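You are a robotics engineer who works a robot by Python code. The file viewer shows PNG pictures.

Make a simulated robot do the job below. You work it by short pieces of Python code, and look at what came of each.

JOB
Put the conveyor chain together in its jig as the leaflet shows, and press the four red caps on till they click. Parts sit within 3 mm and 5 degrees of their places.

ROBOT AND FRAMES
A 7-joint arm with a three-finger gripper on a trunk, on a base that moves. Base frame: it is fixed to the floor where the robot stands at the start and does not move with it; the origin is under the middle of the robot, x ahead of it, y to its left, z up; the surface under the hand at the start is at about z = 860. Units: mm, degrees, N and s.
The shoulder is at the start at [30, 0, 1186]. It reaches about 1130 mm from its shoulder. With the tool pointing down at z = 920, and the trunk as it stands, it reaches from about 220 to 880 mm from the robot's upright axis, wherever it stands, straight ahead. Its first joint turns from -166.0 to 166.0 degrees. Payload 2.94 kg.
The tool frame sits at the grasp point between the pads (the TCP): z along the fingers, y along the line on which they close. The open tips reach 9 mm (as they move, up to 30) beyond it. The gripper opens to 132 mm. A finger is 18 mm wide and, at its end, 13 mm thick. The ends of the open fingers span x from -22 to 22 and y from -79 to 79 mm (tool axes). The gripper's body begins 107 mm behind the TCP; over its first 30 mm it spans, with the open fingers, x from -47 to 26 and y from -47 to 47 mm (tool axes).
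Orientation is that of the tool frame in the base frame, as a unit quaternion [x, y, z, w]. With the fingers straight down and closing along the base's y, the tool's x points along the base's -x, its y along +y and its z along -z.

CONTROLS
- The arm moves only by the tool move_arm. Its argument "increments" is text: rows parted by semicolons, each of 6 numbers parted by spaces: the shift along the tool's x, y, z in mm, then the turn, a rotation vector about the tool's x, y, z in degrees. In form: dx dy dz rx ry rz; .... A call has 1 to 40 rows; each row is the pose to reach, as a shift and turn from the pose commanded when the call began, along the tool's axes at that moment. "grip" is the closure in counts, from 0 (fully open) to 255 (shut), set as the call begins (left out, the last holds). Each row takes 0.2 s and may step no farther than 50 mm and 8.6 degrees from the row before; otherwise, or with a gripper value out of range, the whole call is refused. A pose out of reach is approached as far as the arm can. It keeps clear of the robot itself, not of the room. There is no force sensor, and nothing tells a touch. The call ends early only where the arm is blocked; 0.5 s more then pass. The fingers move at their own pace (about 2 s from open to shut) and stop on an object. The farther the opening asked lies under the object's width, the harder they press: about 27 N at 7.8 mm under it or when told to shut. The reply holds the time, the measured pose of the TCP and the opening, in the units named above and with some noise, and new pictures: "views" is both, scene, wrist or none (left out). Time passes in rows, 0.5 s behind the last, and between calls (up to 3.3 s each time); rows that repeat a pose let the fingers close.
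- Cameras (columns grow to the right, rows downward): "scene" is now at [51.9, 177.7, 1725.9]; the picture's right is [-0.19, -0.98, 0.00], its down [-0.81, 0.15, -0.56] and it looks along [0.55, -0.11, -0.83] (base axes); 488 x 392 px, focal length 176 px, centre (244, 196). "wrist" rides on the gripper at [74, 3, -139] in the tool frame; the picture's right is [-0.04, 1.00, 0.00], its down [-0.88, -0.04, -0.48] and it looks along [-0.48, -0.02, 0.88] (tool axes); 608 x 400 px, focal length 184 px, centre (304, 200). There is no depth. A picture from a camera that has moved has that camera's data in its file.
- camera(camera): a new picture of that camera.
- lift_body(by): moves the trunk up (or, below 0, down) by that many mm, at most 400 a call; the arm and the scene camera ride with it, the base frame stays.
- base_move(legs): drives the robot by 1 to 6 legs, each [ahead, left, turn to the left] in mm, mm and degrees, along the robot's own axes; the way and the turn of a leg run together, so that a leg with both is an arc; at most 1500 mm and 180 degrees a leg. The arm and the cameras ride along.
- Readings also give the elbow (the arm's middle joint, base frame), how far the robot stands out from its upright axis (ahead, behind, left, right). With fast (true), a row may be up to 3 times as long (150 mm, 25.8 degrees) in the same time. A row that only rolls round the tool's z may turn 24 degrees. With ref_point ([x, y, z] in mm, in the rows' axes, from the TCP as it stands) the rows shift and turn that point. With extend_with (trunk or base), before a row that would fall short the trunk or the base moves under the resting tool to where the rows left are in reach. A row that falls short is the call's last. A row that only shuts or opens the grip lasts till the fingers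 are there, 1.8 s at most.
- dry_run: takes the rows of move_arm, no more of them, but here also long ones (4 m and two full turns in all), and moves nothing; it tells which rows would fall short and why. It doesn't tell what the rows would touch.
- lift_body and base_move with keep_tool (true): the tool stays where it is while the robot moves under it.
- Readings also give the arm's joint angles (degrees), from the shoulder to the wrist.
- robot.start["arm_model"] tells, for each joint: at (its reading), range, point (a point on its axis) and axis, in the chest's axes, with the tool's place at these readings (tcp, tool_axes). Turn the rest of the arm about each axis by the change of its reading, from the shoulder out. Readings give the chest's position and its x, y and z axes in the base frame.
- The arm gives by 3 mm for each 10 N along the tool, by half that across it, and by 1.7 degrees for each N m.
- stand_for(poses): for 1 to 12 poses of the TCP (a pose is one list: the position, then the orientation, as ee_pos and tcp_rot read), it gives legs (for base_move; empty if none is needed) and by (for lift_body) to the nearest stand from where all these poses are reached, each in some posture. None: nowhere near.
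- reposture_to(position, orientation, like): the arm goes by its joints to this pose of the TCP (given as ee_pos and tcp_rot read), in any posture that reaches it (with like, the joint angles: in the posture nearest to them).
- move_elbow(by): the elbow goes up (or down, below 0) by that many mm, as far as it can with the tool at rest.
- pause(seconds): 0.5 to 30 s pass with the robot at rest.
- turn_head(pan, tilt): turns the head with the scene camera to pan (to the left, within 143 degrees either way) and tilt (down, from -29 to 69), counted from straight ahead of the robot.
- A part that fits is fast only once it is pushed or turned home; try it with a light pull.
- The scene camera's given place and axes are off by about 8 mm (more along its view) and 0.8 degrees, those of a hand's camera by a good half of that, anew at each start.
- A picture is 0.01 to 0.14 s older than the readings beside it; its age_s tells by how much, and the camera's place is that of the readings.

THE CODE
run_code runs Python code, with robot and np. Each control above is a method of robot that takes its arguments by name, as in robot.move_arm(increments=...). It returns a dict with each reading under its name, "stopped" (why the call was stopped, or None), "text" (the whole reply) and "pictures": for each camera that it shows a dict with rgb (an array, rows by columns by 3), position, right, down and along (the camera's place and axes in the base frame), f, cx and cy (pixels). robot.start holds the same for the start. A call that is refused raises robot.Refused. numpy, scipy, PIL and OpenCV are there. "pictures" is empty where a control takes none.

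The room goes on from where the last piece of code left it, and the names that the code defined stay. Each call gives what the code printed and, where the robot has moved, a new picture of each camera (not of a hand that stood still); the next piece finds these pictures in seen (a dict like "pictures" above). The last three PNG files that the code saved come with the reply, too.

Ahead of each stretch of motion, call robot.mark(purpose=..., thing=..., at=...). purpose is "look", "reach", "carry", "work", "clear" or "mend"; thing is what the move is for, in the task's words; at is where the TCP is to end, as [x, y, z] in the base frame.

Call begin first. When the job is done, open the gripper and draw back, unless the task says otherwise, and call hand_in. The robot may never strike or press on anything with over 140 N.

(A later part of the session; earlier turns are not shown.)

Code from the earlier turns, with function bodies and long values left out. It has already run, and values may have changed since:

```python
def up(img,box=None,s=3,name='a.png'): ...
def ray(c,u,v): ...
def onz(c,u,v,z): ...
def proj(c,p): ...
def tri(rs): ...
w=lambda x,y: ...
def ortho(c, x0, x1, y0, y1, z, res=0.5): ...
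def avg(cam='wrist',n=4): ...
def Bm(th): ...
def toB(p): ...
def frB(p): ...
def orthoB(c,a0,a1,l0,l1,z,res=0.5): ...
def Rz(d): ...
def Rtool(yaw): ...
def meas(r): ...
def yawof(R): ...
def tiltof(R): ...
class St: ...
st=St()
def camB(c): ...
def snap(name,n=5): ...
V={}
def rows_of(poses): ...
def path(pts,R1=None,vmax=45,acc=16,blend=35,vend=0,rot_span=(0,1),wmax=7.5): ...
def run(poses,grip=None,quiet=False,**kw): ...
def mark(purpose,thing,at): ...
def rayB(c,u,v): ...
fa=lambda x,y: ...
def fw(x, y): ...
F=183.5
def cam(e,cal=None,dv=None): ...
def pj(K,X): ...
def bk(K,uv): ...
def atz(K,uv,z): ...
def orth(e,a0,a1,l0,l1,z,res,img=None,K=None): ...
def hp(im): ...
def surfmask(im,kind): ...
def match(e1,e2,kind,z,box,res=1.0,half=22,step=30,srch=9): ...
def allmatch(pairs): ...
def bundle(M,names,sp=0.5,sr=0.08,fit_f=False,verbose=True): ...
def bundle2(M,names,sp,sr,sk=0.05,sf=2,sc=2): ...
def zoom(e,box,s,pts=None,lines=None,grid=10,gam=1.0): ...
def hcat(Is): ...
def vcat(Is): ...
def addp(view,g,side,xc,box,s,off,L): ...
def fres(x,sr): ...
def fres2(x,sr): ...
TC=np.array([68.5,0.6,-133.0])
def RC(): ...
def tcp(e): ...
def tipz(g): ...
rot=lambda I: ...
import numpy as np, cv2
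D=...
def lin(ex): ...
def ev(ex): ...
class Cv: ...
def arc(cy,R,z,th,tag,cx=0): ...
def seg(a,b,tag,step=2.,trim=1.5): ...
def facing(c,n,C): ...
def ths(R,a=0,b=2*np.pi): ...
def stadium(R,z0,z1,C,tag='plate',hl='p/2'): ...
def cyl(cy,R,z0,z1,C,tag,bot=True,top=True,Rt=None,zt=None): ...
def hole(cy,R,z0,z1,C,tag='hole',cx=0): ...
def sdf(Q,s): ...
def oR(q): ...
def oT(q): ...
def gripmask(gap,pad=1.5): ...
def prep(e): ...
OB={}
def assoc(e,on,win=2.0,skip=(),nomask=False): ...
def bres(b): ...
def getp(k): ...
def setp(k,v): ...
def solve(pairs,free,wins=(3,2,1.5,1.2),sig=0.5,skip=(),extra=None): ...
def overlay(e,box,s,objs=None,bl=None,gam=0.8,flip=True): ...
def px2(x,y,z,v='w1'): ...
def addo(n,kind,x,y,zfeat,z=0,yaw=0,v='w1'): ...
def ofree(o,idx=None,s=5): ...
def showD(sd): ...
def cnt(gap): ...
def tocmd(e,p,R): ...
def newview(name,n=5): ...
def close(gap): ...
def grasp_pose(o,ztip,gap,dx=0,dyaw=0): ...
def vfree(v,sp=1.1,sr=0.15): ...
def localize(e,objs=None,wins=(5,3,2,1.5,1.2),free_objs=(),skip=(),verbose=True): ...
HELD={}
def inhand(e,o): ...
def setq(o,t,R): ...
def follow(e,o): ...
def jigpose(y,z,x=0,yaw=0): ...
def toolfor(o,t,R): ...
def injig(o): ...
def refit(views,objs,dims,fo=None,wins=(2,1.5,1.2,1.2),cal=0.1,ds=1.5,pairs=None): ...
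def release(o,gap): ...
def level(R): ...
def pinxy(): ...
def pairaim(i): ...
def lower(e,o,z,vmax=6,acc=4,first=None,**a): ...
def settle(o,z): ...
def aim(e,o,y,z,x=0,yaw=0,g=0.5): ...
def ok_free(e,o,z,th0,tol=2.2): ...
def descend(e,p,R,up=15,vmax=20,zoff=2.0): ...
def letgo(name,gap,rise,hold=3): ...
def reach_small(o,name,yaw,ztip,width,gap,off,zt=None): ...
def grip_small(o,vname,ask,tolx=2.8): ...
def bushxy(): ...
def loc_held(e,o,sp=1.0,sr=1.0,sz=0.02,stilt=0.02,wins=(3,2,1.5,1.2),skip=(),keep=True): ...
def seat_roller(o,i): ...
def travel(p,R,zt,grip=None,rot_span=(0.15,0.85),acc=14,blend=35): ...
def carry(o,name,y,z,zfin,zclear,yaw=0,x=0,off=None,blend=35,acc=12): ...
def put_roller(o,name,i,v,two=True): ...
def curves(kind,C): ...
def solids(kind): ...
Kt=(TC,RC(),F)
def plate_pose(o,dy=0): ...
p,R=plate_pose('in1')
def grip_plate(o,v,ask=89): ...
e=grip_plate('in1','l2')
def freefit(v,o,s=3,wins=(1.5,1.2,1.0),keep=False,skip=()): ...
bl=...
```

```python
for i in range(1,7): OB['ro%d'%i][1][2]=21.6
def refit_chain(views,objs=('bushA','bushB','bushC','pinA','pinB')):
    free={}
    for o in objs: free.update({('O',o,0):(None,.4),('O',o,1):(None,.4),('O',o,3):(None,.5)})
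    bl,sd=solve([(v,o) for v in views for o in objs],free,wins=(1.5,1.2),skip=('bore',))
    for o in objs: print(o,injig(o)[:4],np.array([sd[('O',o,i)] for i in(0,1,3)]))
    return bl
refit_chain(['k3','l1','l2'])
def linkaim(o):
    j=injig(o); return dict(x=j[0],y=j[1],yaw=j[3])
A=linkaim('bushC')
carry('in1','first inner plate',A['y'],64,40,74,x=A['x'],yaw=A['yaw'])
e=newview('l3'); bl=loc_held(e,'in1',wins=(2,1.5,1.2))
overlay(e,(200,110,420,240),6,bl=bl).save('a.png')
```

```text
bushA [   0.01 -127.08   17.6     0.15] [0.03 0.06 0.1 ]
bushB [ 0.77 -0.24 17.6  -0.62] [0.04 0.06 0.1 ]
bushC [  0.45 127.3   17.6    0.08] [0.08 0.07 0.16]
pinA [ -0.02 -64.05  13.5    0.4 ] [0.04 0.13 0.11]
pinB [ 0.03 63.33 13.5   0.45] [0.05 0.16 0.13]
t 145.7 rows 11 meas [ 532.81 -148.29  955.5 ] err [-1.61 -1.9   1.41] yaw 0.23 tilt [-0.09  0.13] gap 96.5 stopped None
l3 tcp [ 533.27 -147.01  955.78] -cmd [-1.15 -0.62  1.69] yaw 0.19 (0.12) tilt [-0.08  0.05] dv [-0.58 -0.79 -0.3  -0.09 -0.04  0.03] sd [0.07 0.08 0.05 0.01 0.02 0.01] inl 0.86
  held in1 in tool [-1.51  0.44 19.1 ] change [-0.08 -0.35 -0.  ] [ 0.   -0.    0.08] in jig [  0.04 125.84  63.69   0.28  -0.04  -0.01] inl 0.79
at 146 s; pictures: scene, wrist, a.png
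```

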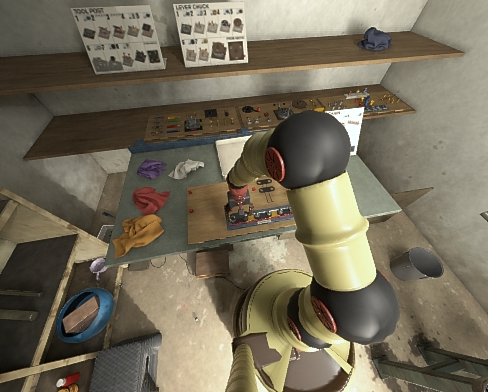

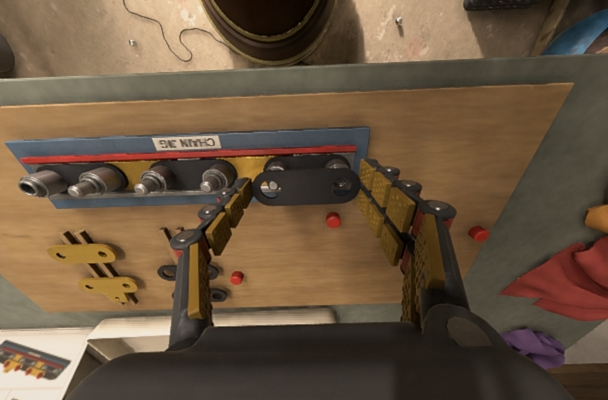

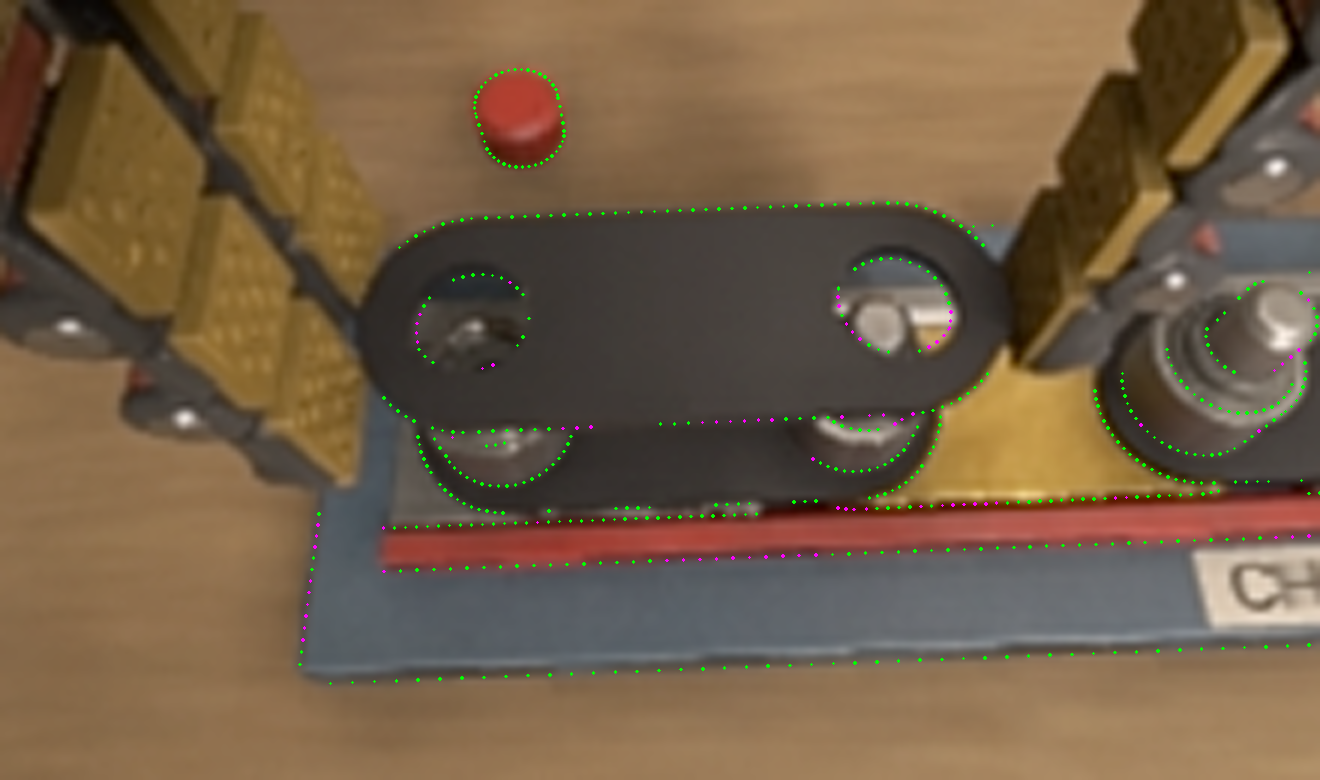

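```python
OFFJ=np.array([-0.9,0.3,2.2])
lower(V['l3'],'in1',46.5,vmax=6,acc=3,first=3,**A)
e=newview('l4'); bl=loc_held(e,'in1',wins=(1.5,1.2)); print(A)
vcat([zoom(e,(240,150,380,220),10,grid=0,gam=0.7).rotate(180),overlay(e,(240,150,380,220),10,bl=bl)]).save('a.png')
```

```text
t 147.0 rows 5 meas [ 533.8  -145.35  938.5 ] err [-0.9   0.04  2.03] yaw 0.23 tilt [-0.09  0.13] gap 96.5 stopped None
l4 tcp [ 533.72 -144.9   938.92] -cmd [-0.98  0.49  2.46] yaw 0.17 (0.25) tilt [-0.03  0.06] dv [ 0.01  0.04 -0.73 -0.08  0.04 -0.04] sd [0.06 0.08 0.05 0.01 0.02 0.01] inl 0.84
  held in1 in tool [-1.43  0.6  19.1 ] change [ 0.08  0.15 -0.  ] [ 0.   -0.    0.06] in jig [  0.44 128.11  46.84   0.32  -0.03  -0.06] inl 0.64
{'x': np.float64(0.44952175171046127), 'y': np.float64(127.29625193788989), 'yaw': np.float64(0.07678958873836195)}
at 147 s; pictures: scene, wrist, a.png
```

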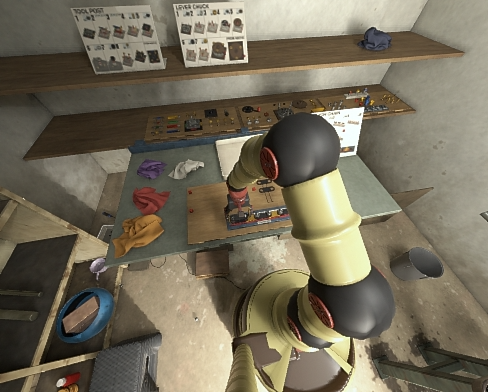

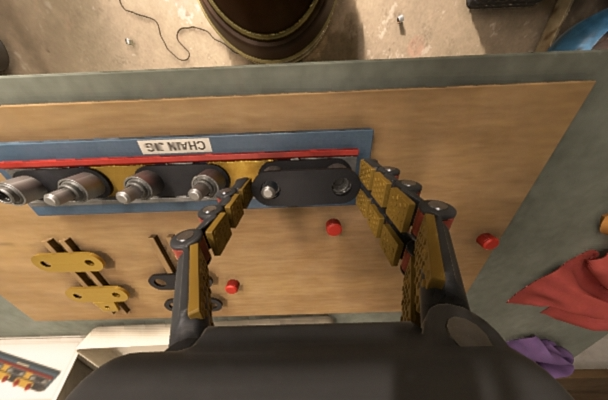

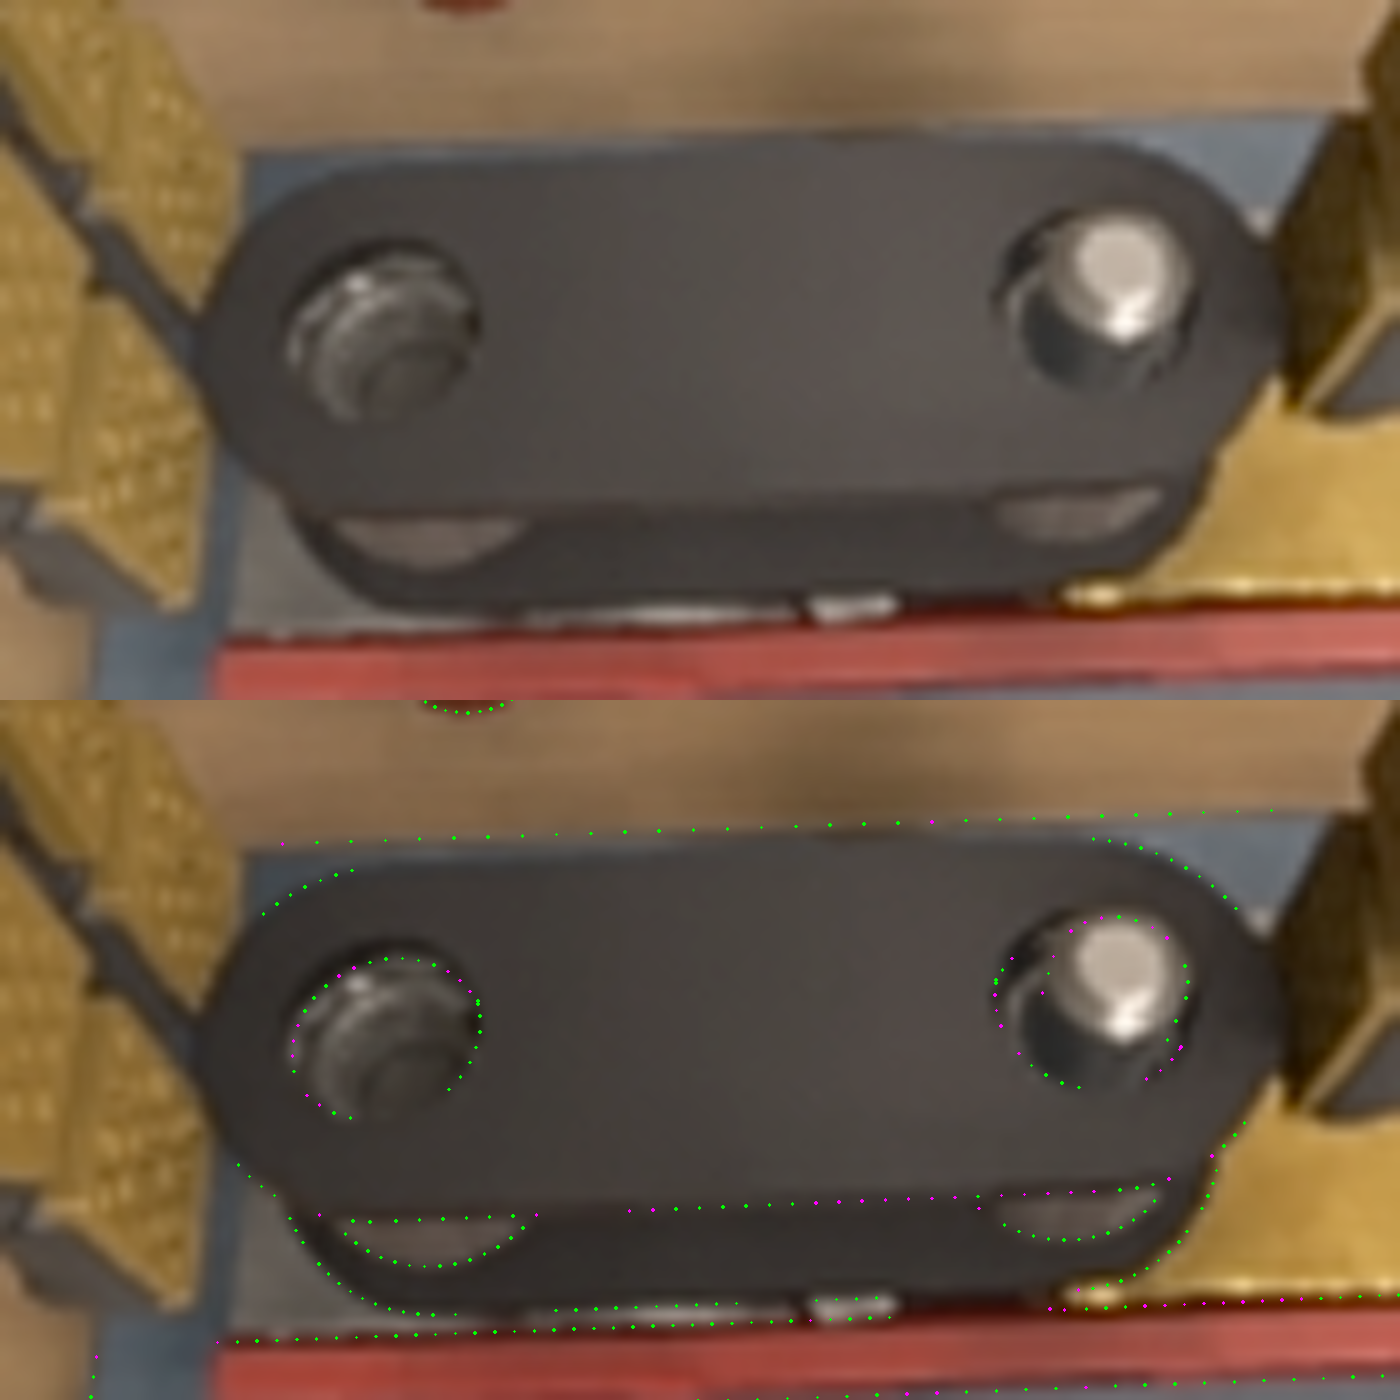

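```python
lower(V['l4'],'in1',39.2,vmax=3,acc=2,first=1,g=0.75,**A)
e=newview('l5'); bl=loc_held(e,'in1',wins=(1.5,1.2))
vcat([zoom(e,(240,150,380,220),10,grid=0,gam=0.7).rotate(180),overlay(e,(240,150,380,220),10,bl=bl)]).save('a.png')
```

```text
t 148.2 rows 5 meas [ 534.26 -147.55  932.6 ] err [-0.43 -1.4   3.55] yaw -0.35 tilt [-0.25 -0.07] gap 96.5 stopped None
l5 tcp [ 534.09 -145.58  932.25] -cmd [-0.6   0.56  3.2 ] yaw -0.31 (-0.05) tilt [-0.07  0.01] dv [-1.28  0.14  0.15 -0.01 -0.06  0.04] sd [0.06 0.07 0.05 0.01 0.02 0.01] inl 0.84
  held in1 in tool [-1.4   0.37 19.1 ] change [ 0.03 -0.23 -0.  ] [ 0.   -0.   -0.13] in jig [  0.76 127.16  40.16  -0.29  -0.08  -0.02] inl 0.81
at 148 s; pictures: scene, wrist, a.png
```

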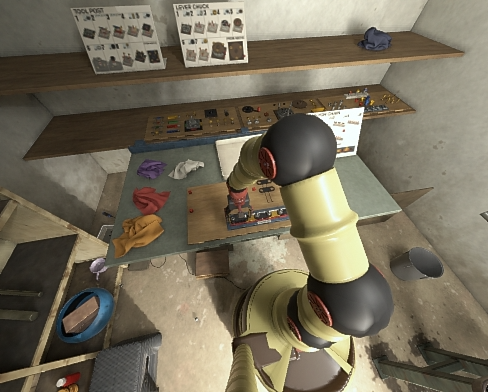

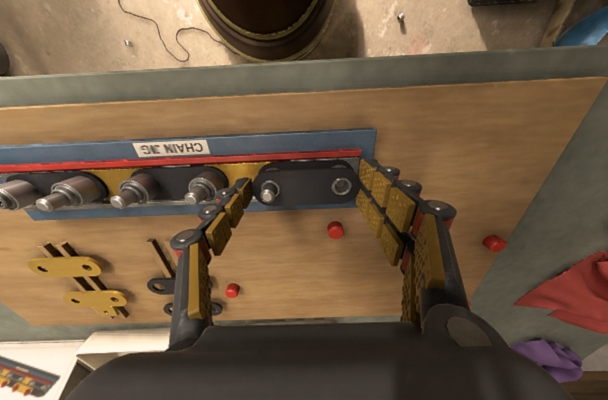

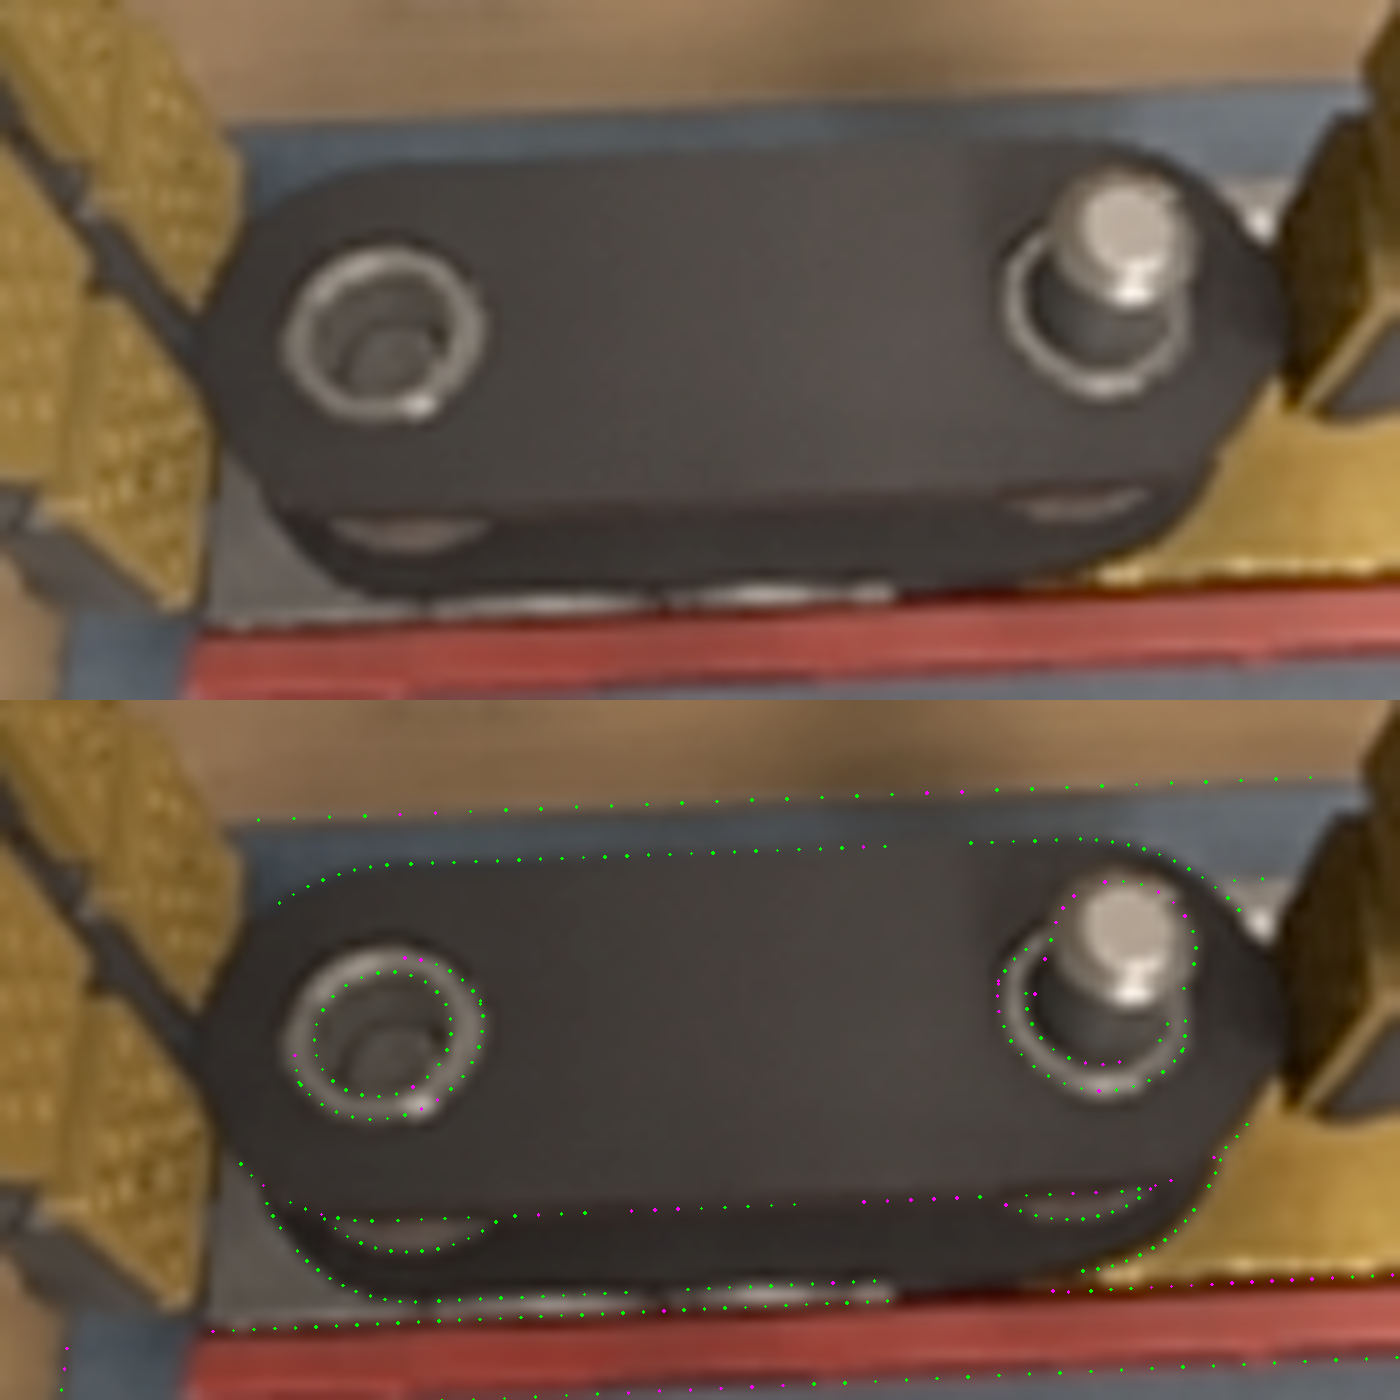

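```python
release('first inner plate',105); settle('in1',40.1)
p,R=plate_pose('in2',-1.5); mark('reach','second inner plate',p)
travel(p+[0,0,14]-np.array([-0.6,0.4,2.0]),R,D['zb']+94,acc=11)
e=newview('m1'); bl=localize(e,free_objs=['in2','cap1']); print(inhand(e,'in2')[0],inhand(e,'cap1')[0])
overlay(e,(200,110,420,270),6,bl=bl).save('a.png')
```

```text
t 149.2 rows 1 meas [ 532.79 -147.21  931.8 ] err [-1.91 -1.06  2.75] yaw -0.35 tilt [-0.25 -0.07] gap 104.2 stopped None
t 152.5 rows 12 meas [ 704.42 -344.62  912.1 ] err [-1.37 -1.01  0.34] yaw 0.35 tilt [-0.23  0.04] gap 104.2 stopped None
m1 tcp [ 705.72 -343.72  912.18] -cmd [-0.07 -0.11  0.42] yaw 0.27 (-0.02) tilt [-0.12  0.12] dv [-0.37 -0.19  0.05 -0.09 -0.01 -0.03] sd [0.17 0.14 0.07 0.02 0.04 0.03] inl 0.88
[-0.04  2.   31.33] [-20.09  76.1   39.31]
at 153 s; pictures: scene, wrist, a.png
```

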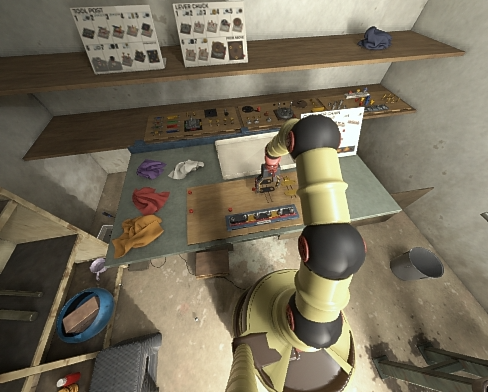

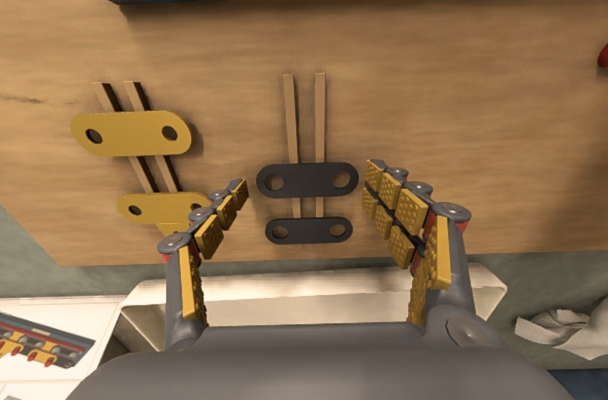

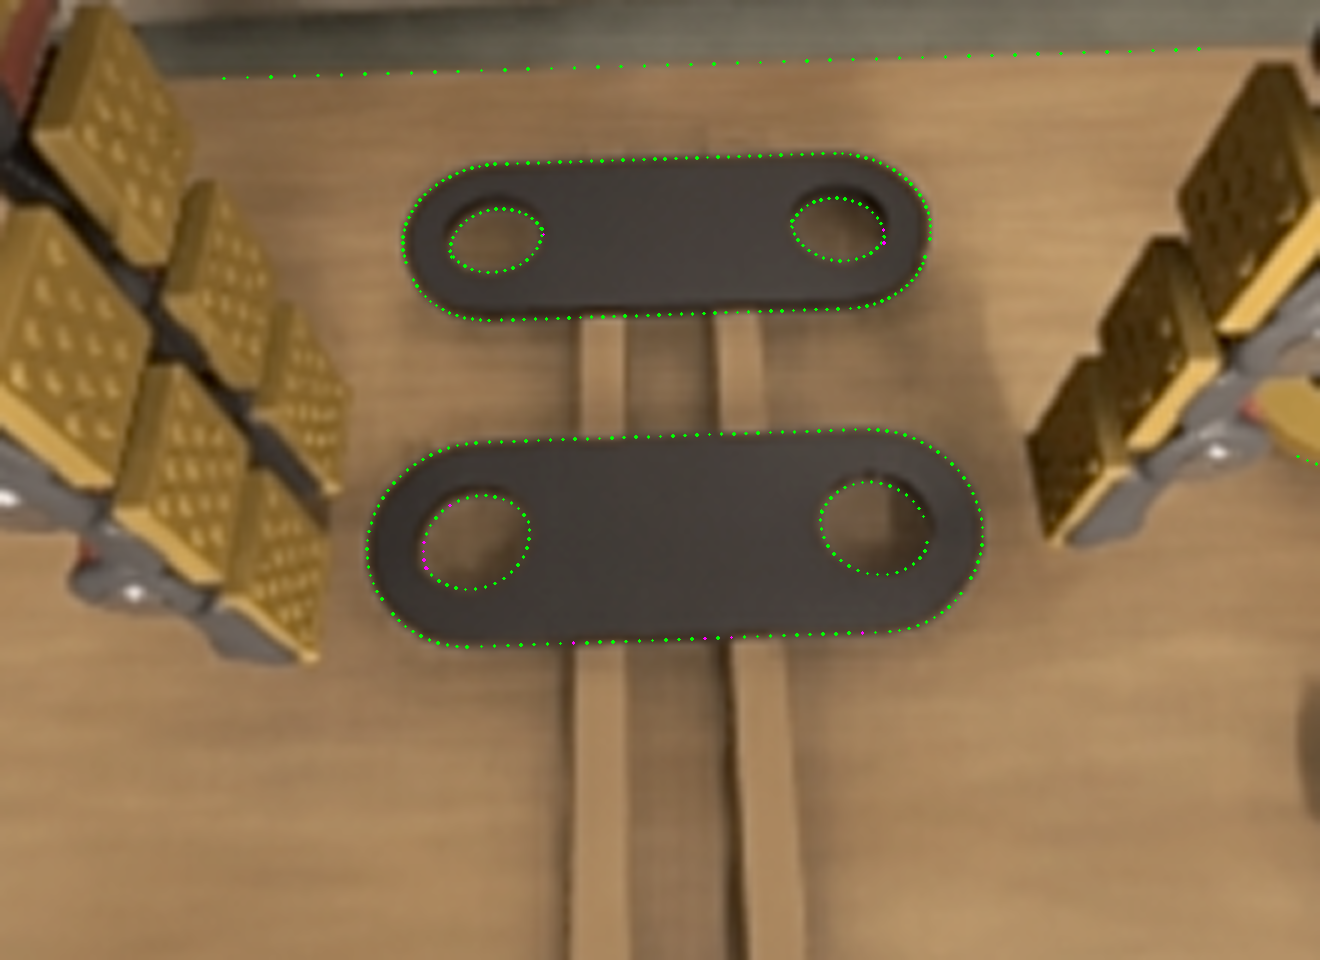

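```python
p,R=plate_pose('in2',-1.5); pc,Rc=tocmd(V['m1'],p,R); pc[2]=p[2]-1.9; pc[1]-=0.2
run(path([pc],st.R,vmax=8,acc=4))
e=newview('m2'); localize(e,free_objs=['in2']); th=inhand(e,'in2')[0]; print(th)
if 16.5<th[2]<21.5 and abs(th[0]+0.6)<2: e=grip_plate('in2','m3')
```

```text
t 153.7 rows 4 meas [ 704.97 -344.29  898.6 ] err [-0.39 -1.04  0.74] yaw 0.35 tilt [-0.23  0.04] gap 104.2 stopped None
m2 tcp [ 706.09 -342.85  898.83] -cmd [0.73 0.4  0.97] yaw 0.14 (-0.15) tilt [-0.07 -0.03] dv [ 0.94  0.03  0.22 -0.11  0.01 -0.14] sd [0.17 0.14 0.1  0.02 0.04 0.03] inl 0.92
[ 0.18  1.21 17.97]
t 155.3 rows 1 meas [ 703.98 -343.81  899.  ] err [-1.38 -0.56  1.14] yaw 0.35 tilt [-0.34  0.06] gap 96.4 stopped None
m3 tcp [ 706.07 -343.    899.37] -cmd [0.71 0.25 1.51] yaw 0.16 (-0.13) tilt [-0.19 -0.04] dv [ 1.61  0.05 -0.28 -0.05 -0.01 -0.19] sd [0.18 0.15 0.1  0.02 0.04 0.03] inl 0.90
  held [ 0.3   0.7  18.51] 0.14281695613111955
  free fit change [ 0.01  0.09 -0.06 -0.23 -0.47 -2.03]
at 155 s; pictures: scene, wrist, a.png
```

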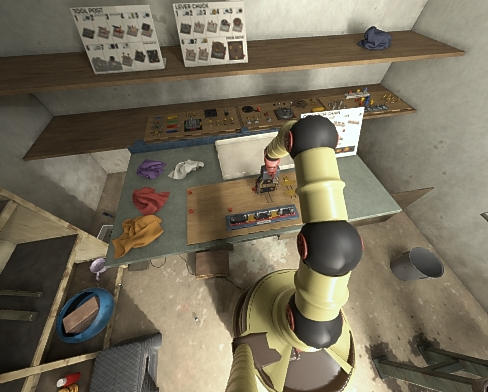

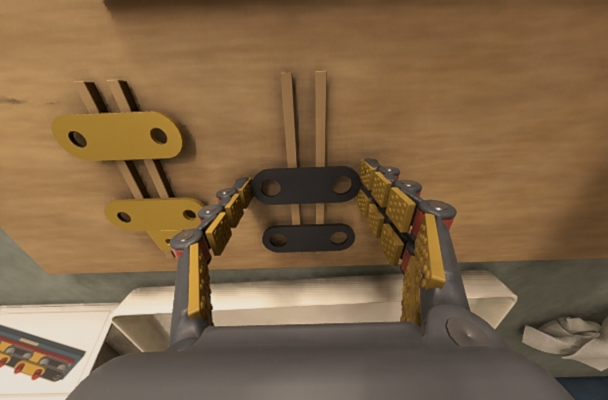

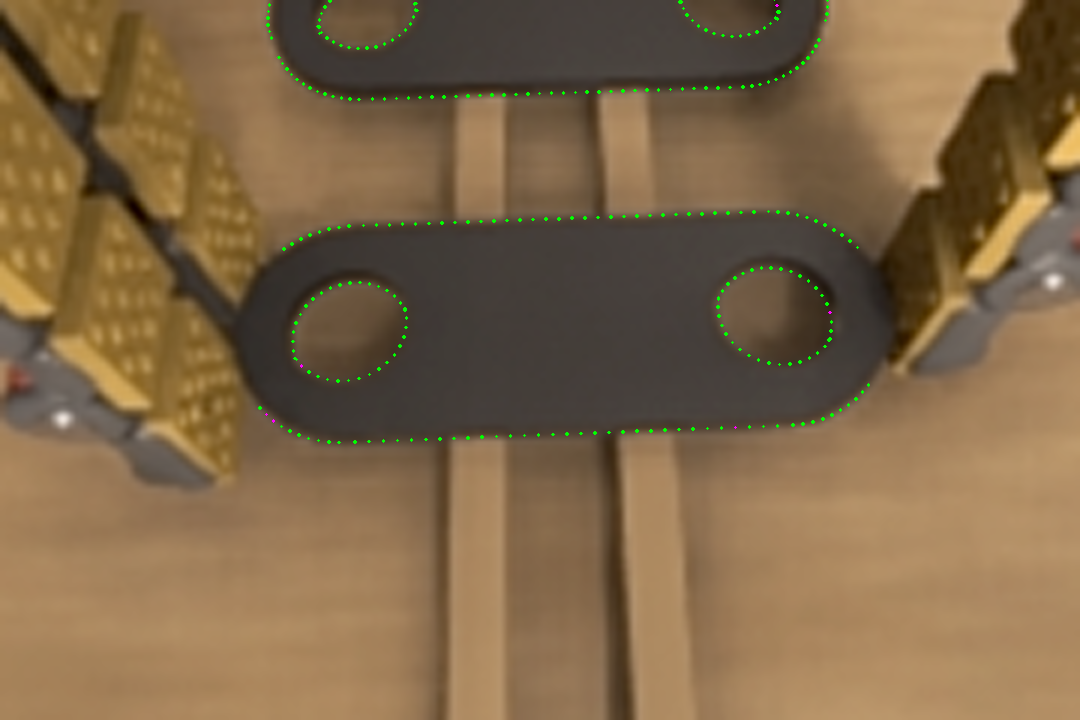

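```python
for v in('l3','l4','l5','k3','l1','l2'): V[v]['objs']=[o for o in V[v]['objs'] if o not in('in2',)]
q=OB['in1'][1].copy()
for v in('k3','l1','l2','l3','l4'): V[v]['objs']=[o for o in V[v]['objs'] if o!='in1']
refit_chain(['l3','l4','l5','k3','l2'],('bushA','bushB'))
A=linkaim('bushB')
carry('in2','second inner plate',A['y'],48,40,78,x=A['x'],yaw=A['yaw'],blend=20,acc=9)
e=newview('m4'); bl=loc_held(e,'in2',wins=(1.5,1.2)); print(A)
vcat([zoom(e,(240,150,380,220),10,grid=0,gam=0.7).rotate(180),overlay(e,(240,150,380,220),10,bl=bl)]).save('a.png')
```

```text
bushA [   0.09 -127.31   17.6     0.03] [0.04 0.06 0.09]
bushB [ 0.7  -0.29 17.6  -0.52] [0.04 0.06 0.09]
t 158.8 rows 12 meas [ 535.69 -274.8   939.1 ] err [-1.33 -1.12  1.8 ] yaw -0.22 tilt [-0.23  0.04] gap 96.4 stopped None
m4 tcp [ 536.02 -273.7   939.56] -cmd [-1.   -0.03  2.26] yaw -0.25 (0.22) tilt [-0.14  0.05] dv [-0.6   0.62 -0.36 -0.03 -0.02  0.03] sd [0.05 0.06 0.06 0.01 0.01 0.01] inl 0.87
  held in2 in tool [ 0.49  0.61 18.51] change [ 0.19 -0.09  0.  ] [-0.   -0.    0.01] in jig [ 0.37 -0.69 48.06 -0.29  0.08 -0.06] inl 0.81
{'x': np.float64(0.7040739683336777), 'y': np.float64(-0.2946727860949652), 'yaw': np.float64(-0.5218209795498208)}
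at 159 s; pictures: scene, wrist, a.png
```

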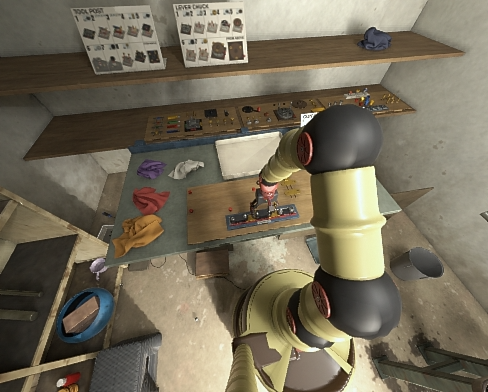

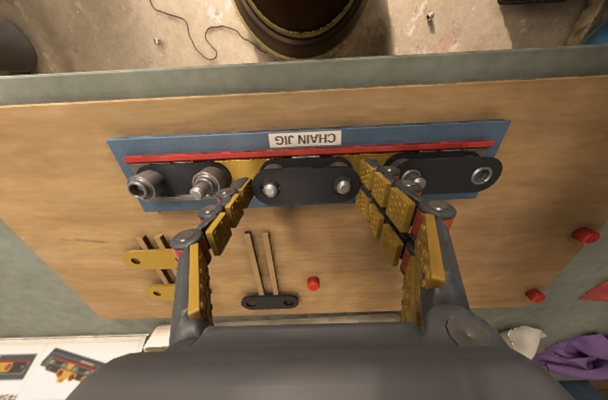

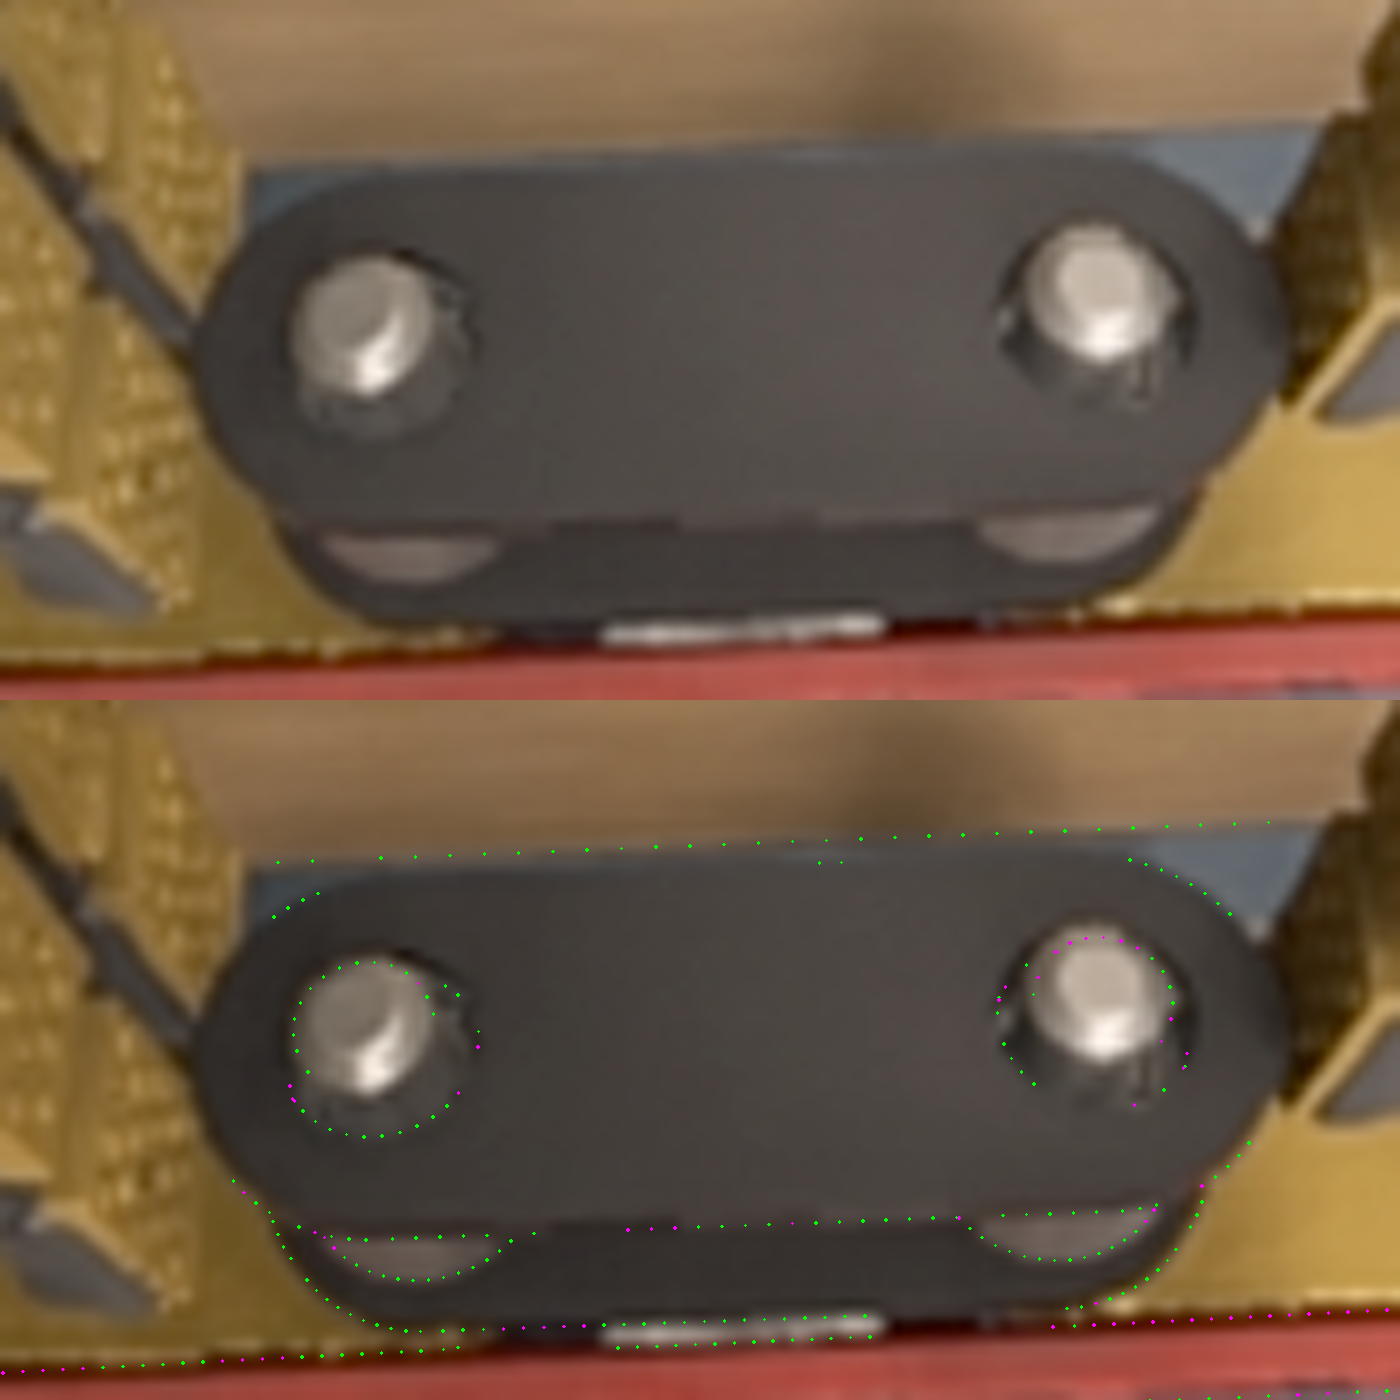

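```python
lower(V['m4'],'in2',39.2,vmax=3,acc=2,first=1.5,g=0.75,**A)
e=newview('m5'); bl=loc_held(e,'in2',wins=(1.5,1.2))
zoom(e,(240,150,380,220),10,grid=0,gam=0.7).rotate(180).save('a.png')
```

```text
t 160.0 rows 5 meas [ 535.93 -275.    931.3 ] err [-1.4  -1.64  2.81] yaw -0.58 tilt [-0.2   0.15] gap 96.4 stopped None
m5 tcp [ 535.94 -273.14  931.93] -cmd [-1.39  0.22  3.43] yaw -0.66 (-0.01) tilt [-0.23  0.13] dv [-0.32  1.23 -0.36 -0.12  0.01  0.02] sd [0.05 0.06 0.05 0.01 0.01 0.01] inl 0.85
  held in2 in tool [ 0.48  0.34 18.51] change [-0.01 -0.27 -0.  ] [ 0.   -0.    0.06] in jig [ 0.26 -0.37 40.43 -0.64  0.16  0.04] inl 0.81
at 160 s; pictures: scene, wrist, a.png
```

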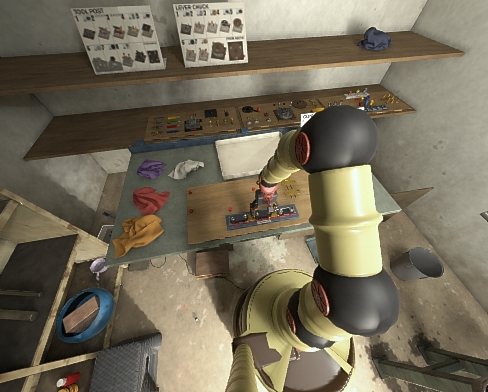

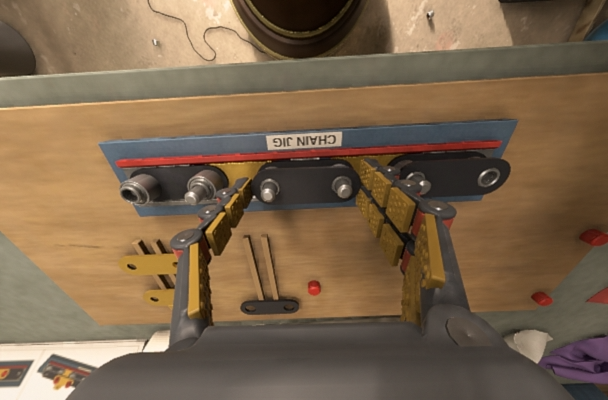

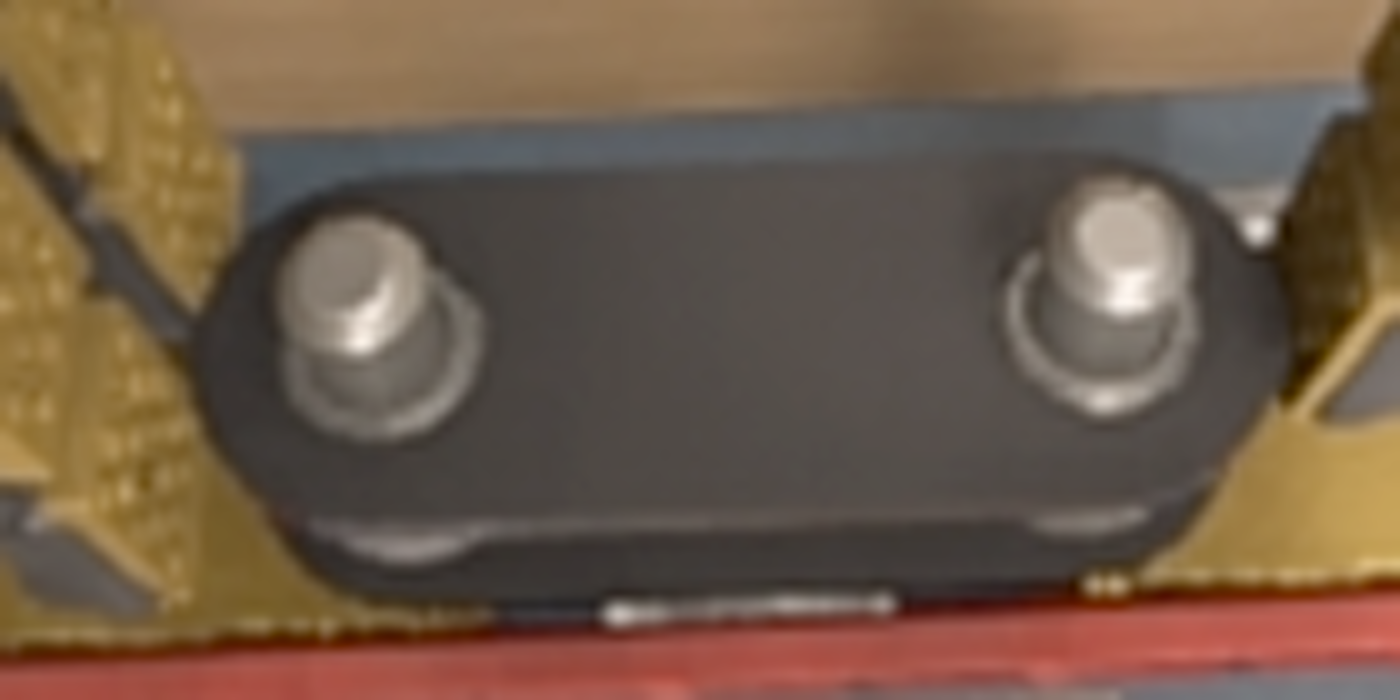

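```python
release('second inner plate',108); settle('in2',40.2)
p,R=plate_pose('in3'); mark('reach','third inner plate',p)
travel(p-np.array([0,0.4,1.5]),R,D['zb']+92,acc=9)
e=newview('n1'); localize(e,free_objs=['in3']); th=inhand(e,'in3')[0]; print(th)
if 16.5<th[2]<21.5 and abs(th[0]+0.6)<2 and abs(th[1])<3:
    e=grip_plate('in3','n2')
    if 95<st.r['finger_gap']<98:
        V['m5']['objs']=[o for o in V['m5']['objs'] if o!='in3']
        refit_chain(['m5'],('bushA',)); A=linkaim('bushA')
        carry('in3','third inner plate',A['y'],48,40,78,x=A['x'],yaw=A['yaw'],blend=20,acc=9)
        e=newview('n3'); bl=loc_held(e,'in3',wins=(1.5,1.2)); print(A)
        overlay(e,(240,150,380,220),10,bl=bl).save('b.png')
```

```text
t 161.1 rows 1 meas [ 534.79 -276.07  930.  ] err [-2.54 -2.7   1.51] yaw -0.58 tilt [-0.23  0.04] gap 108.5 stopped None
t 164.1 rows 13 meas [ 764.17 -343.58  900.1 ] err [-1.12 -1.67  1.84] yaw 0.37 tilt [-0.09  0.13] gap 108.5 stopped None
n1 tcp [ 764.62 -342.2   900.13] -cmd [-0.67 -0.29  1.87] yaw 0.34 (0.06) tilt [-0.14  0.06] dv [ 1.81  0.93 -1.1  -0.03  0.09  0.08] sd [0.16 0.14 0.08 0.03 0.05 0.02] inl 0.86
[-1.31  0.75 19.32]
t 165.8 rows 1 meas [ 764.3  -343.52  899.6 ] err [-0.99 -1.61  1.34] yaw 0.37 tilt [-0.23  0.04] gap 96.5 stopped None
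n2 tcp [ 764.7  -342.15  899.68] -cmd [-0.59 -0.24  1.43] yaw 0.32 (0.05) tilt [-0.26 -0.01] dv [ 1.81  0.98 -1.08 -0.04  0.09  0.07] sd [0.16 0.14 0.09 0.03 0.05 0.02] inl 0.83
  held [-1.26  0.67 18.87] -0.14117712603446952
  free fit change [ 0.    0.14 -0.01 -0.29 -0.65 -1.99]
bushA [   0.34 -127.42   17.6    -0.11] [0.1  0.18 0.26]
t 169.2 rows 13 meas [ 534.76 -401.5   938.8 ] err [-0.78 -0.72  1.14] yaw 0.48 tilt [-0.25 -0.07] gap 96.5 stopped None
n3 tcp [ 536.08 -400.85  938.84] -cmd [ 0.55 -0.07  1.18] yaw 0.35 (0.13) tilt [-0.27  0.05] dv [-0.04  0.38  0.67 -0.03  0.12  0.05] sd [0.06 0.09 0.05 0.01 0.02 0.01] inl 0.85
  held in3 in tool [-1.05  0.58 18.88] change [ 0.21 -0.09  0.  ] [-0.   -0.    0.04] in jig [   1.49 -127.86   46.97    0.06    0.06    0.  ] inl 0.69
{'x': np.float64(0.3429675305616461), 'y': np.float64(-127.41836615099926), 'yaw': np.float64(-0.10603238529832162)}
at 169 s; pictures: scene, wrist, a.png, b.png
```

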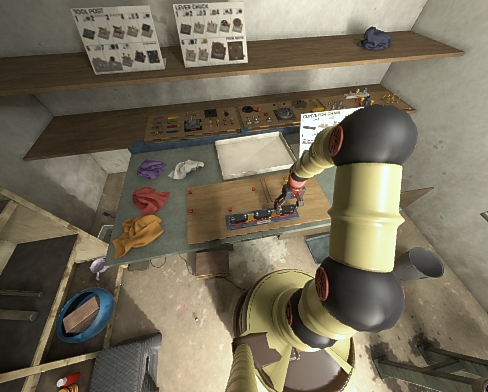

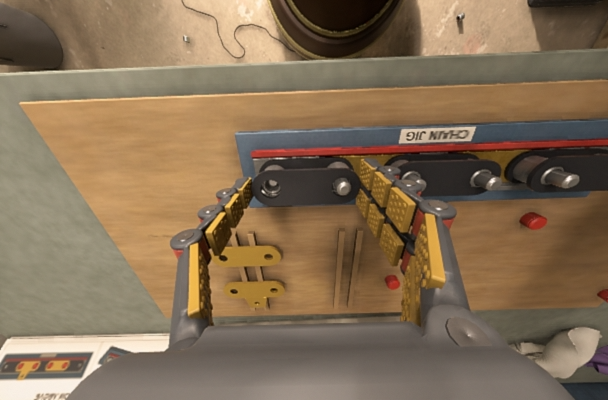

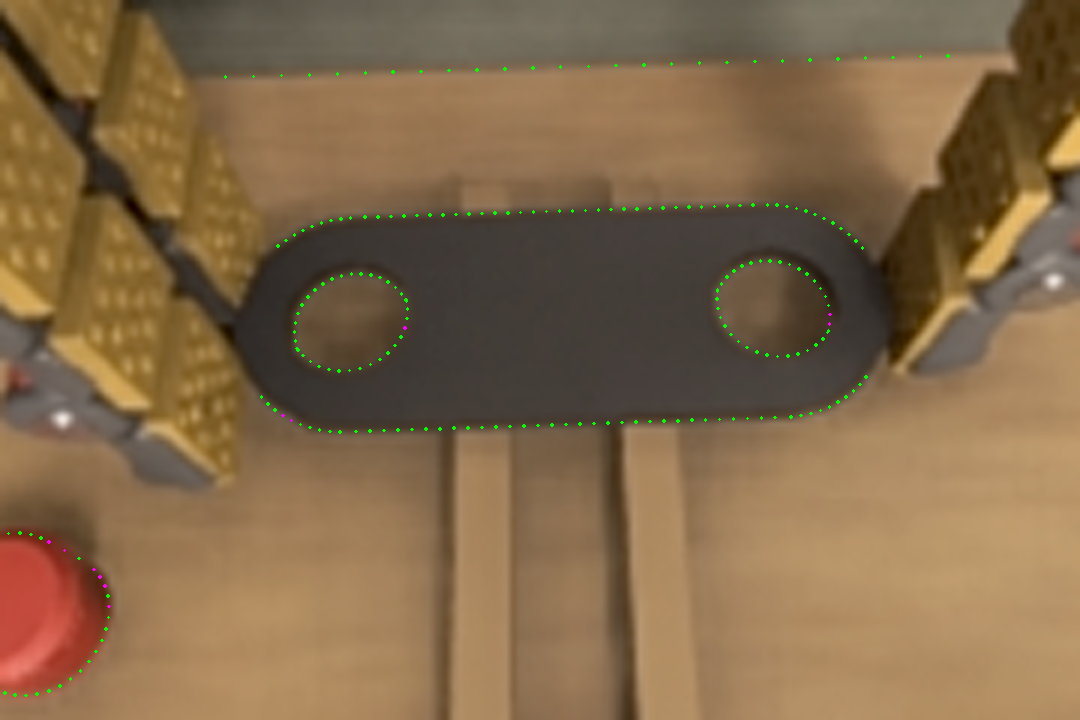

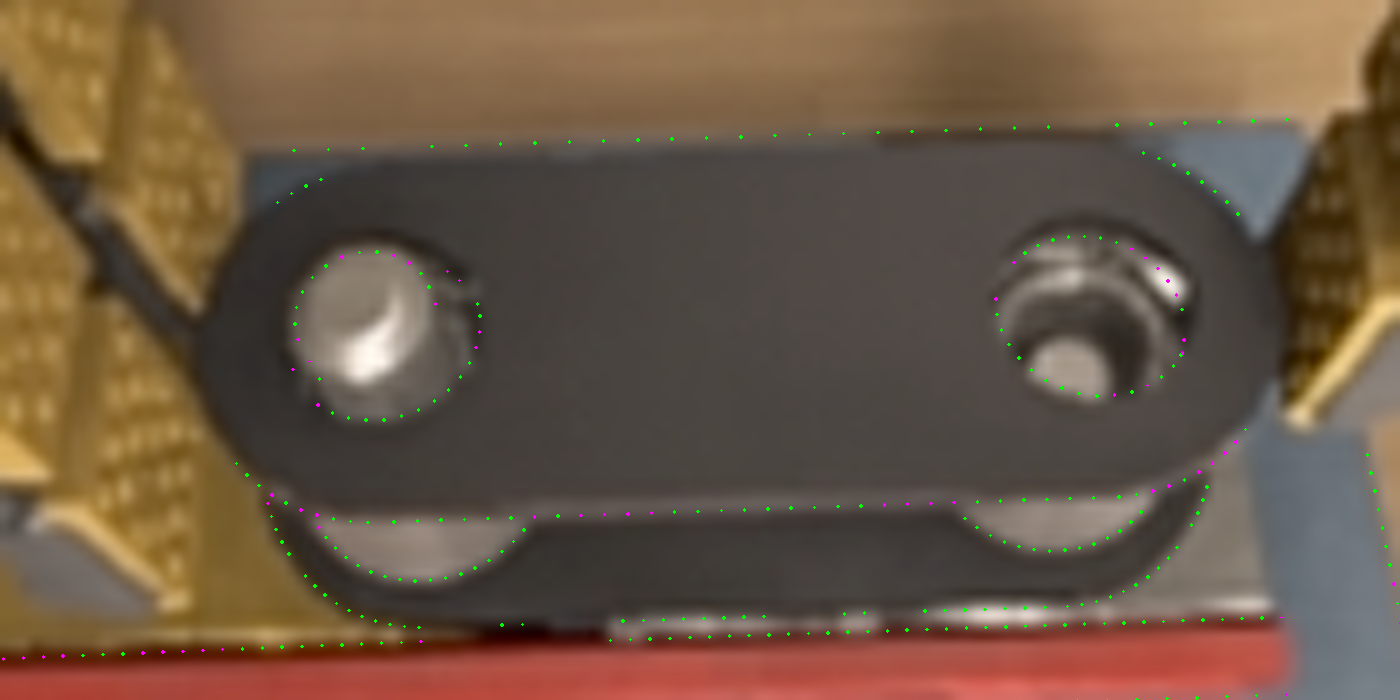

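```python
A=dict(x=0.2,y=-127.3,yaw=-0.05)
lower(V['n3'],'in3',39.2,vmax=3,acc=2,first=0.8,g=0.7,**A)
e=newview('n4'); bl=loc_held(e,'in3',wins=(1.5,1.2))
zoom(e,(240,150,380,220),10,grid=0,gam=0.7).rotate(180).save('a.png')
```

```text
t 170.5 rows 5 meas [ 534.85 -400.68  932.4 ] err [ 0.18 -0.35  3.38] yaw 0.48 tilt [-0.13 -0.09] gap 96.5 stopped None
n4 tcp [ 535.25 -400.27  932.38] -cmd [0.58 0.06 3.36] yaw 0.33 (0.18) tilt [-0.21 -0.  ] dv [ 0.41 -0.58 -0.44 -0.02 -0.02  0.03] sd [0.06 0.09 0.05 0.01 0.02 0.01] inl 0.83
  held in3 in tool [-0.93  0.42 18.87] change [ 0.12 -0.16 -0.  ] [ 0.   -0.   -0.03] in jig [   0.56 -127.47   40.52    0.01    0.01   -0.05] inl 0.77
at 171 s; pictures: scene, wrist, a.png
```

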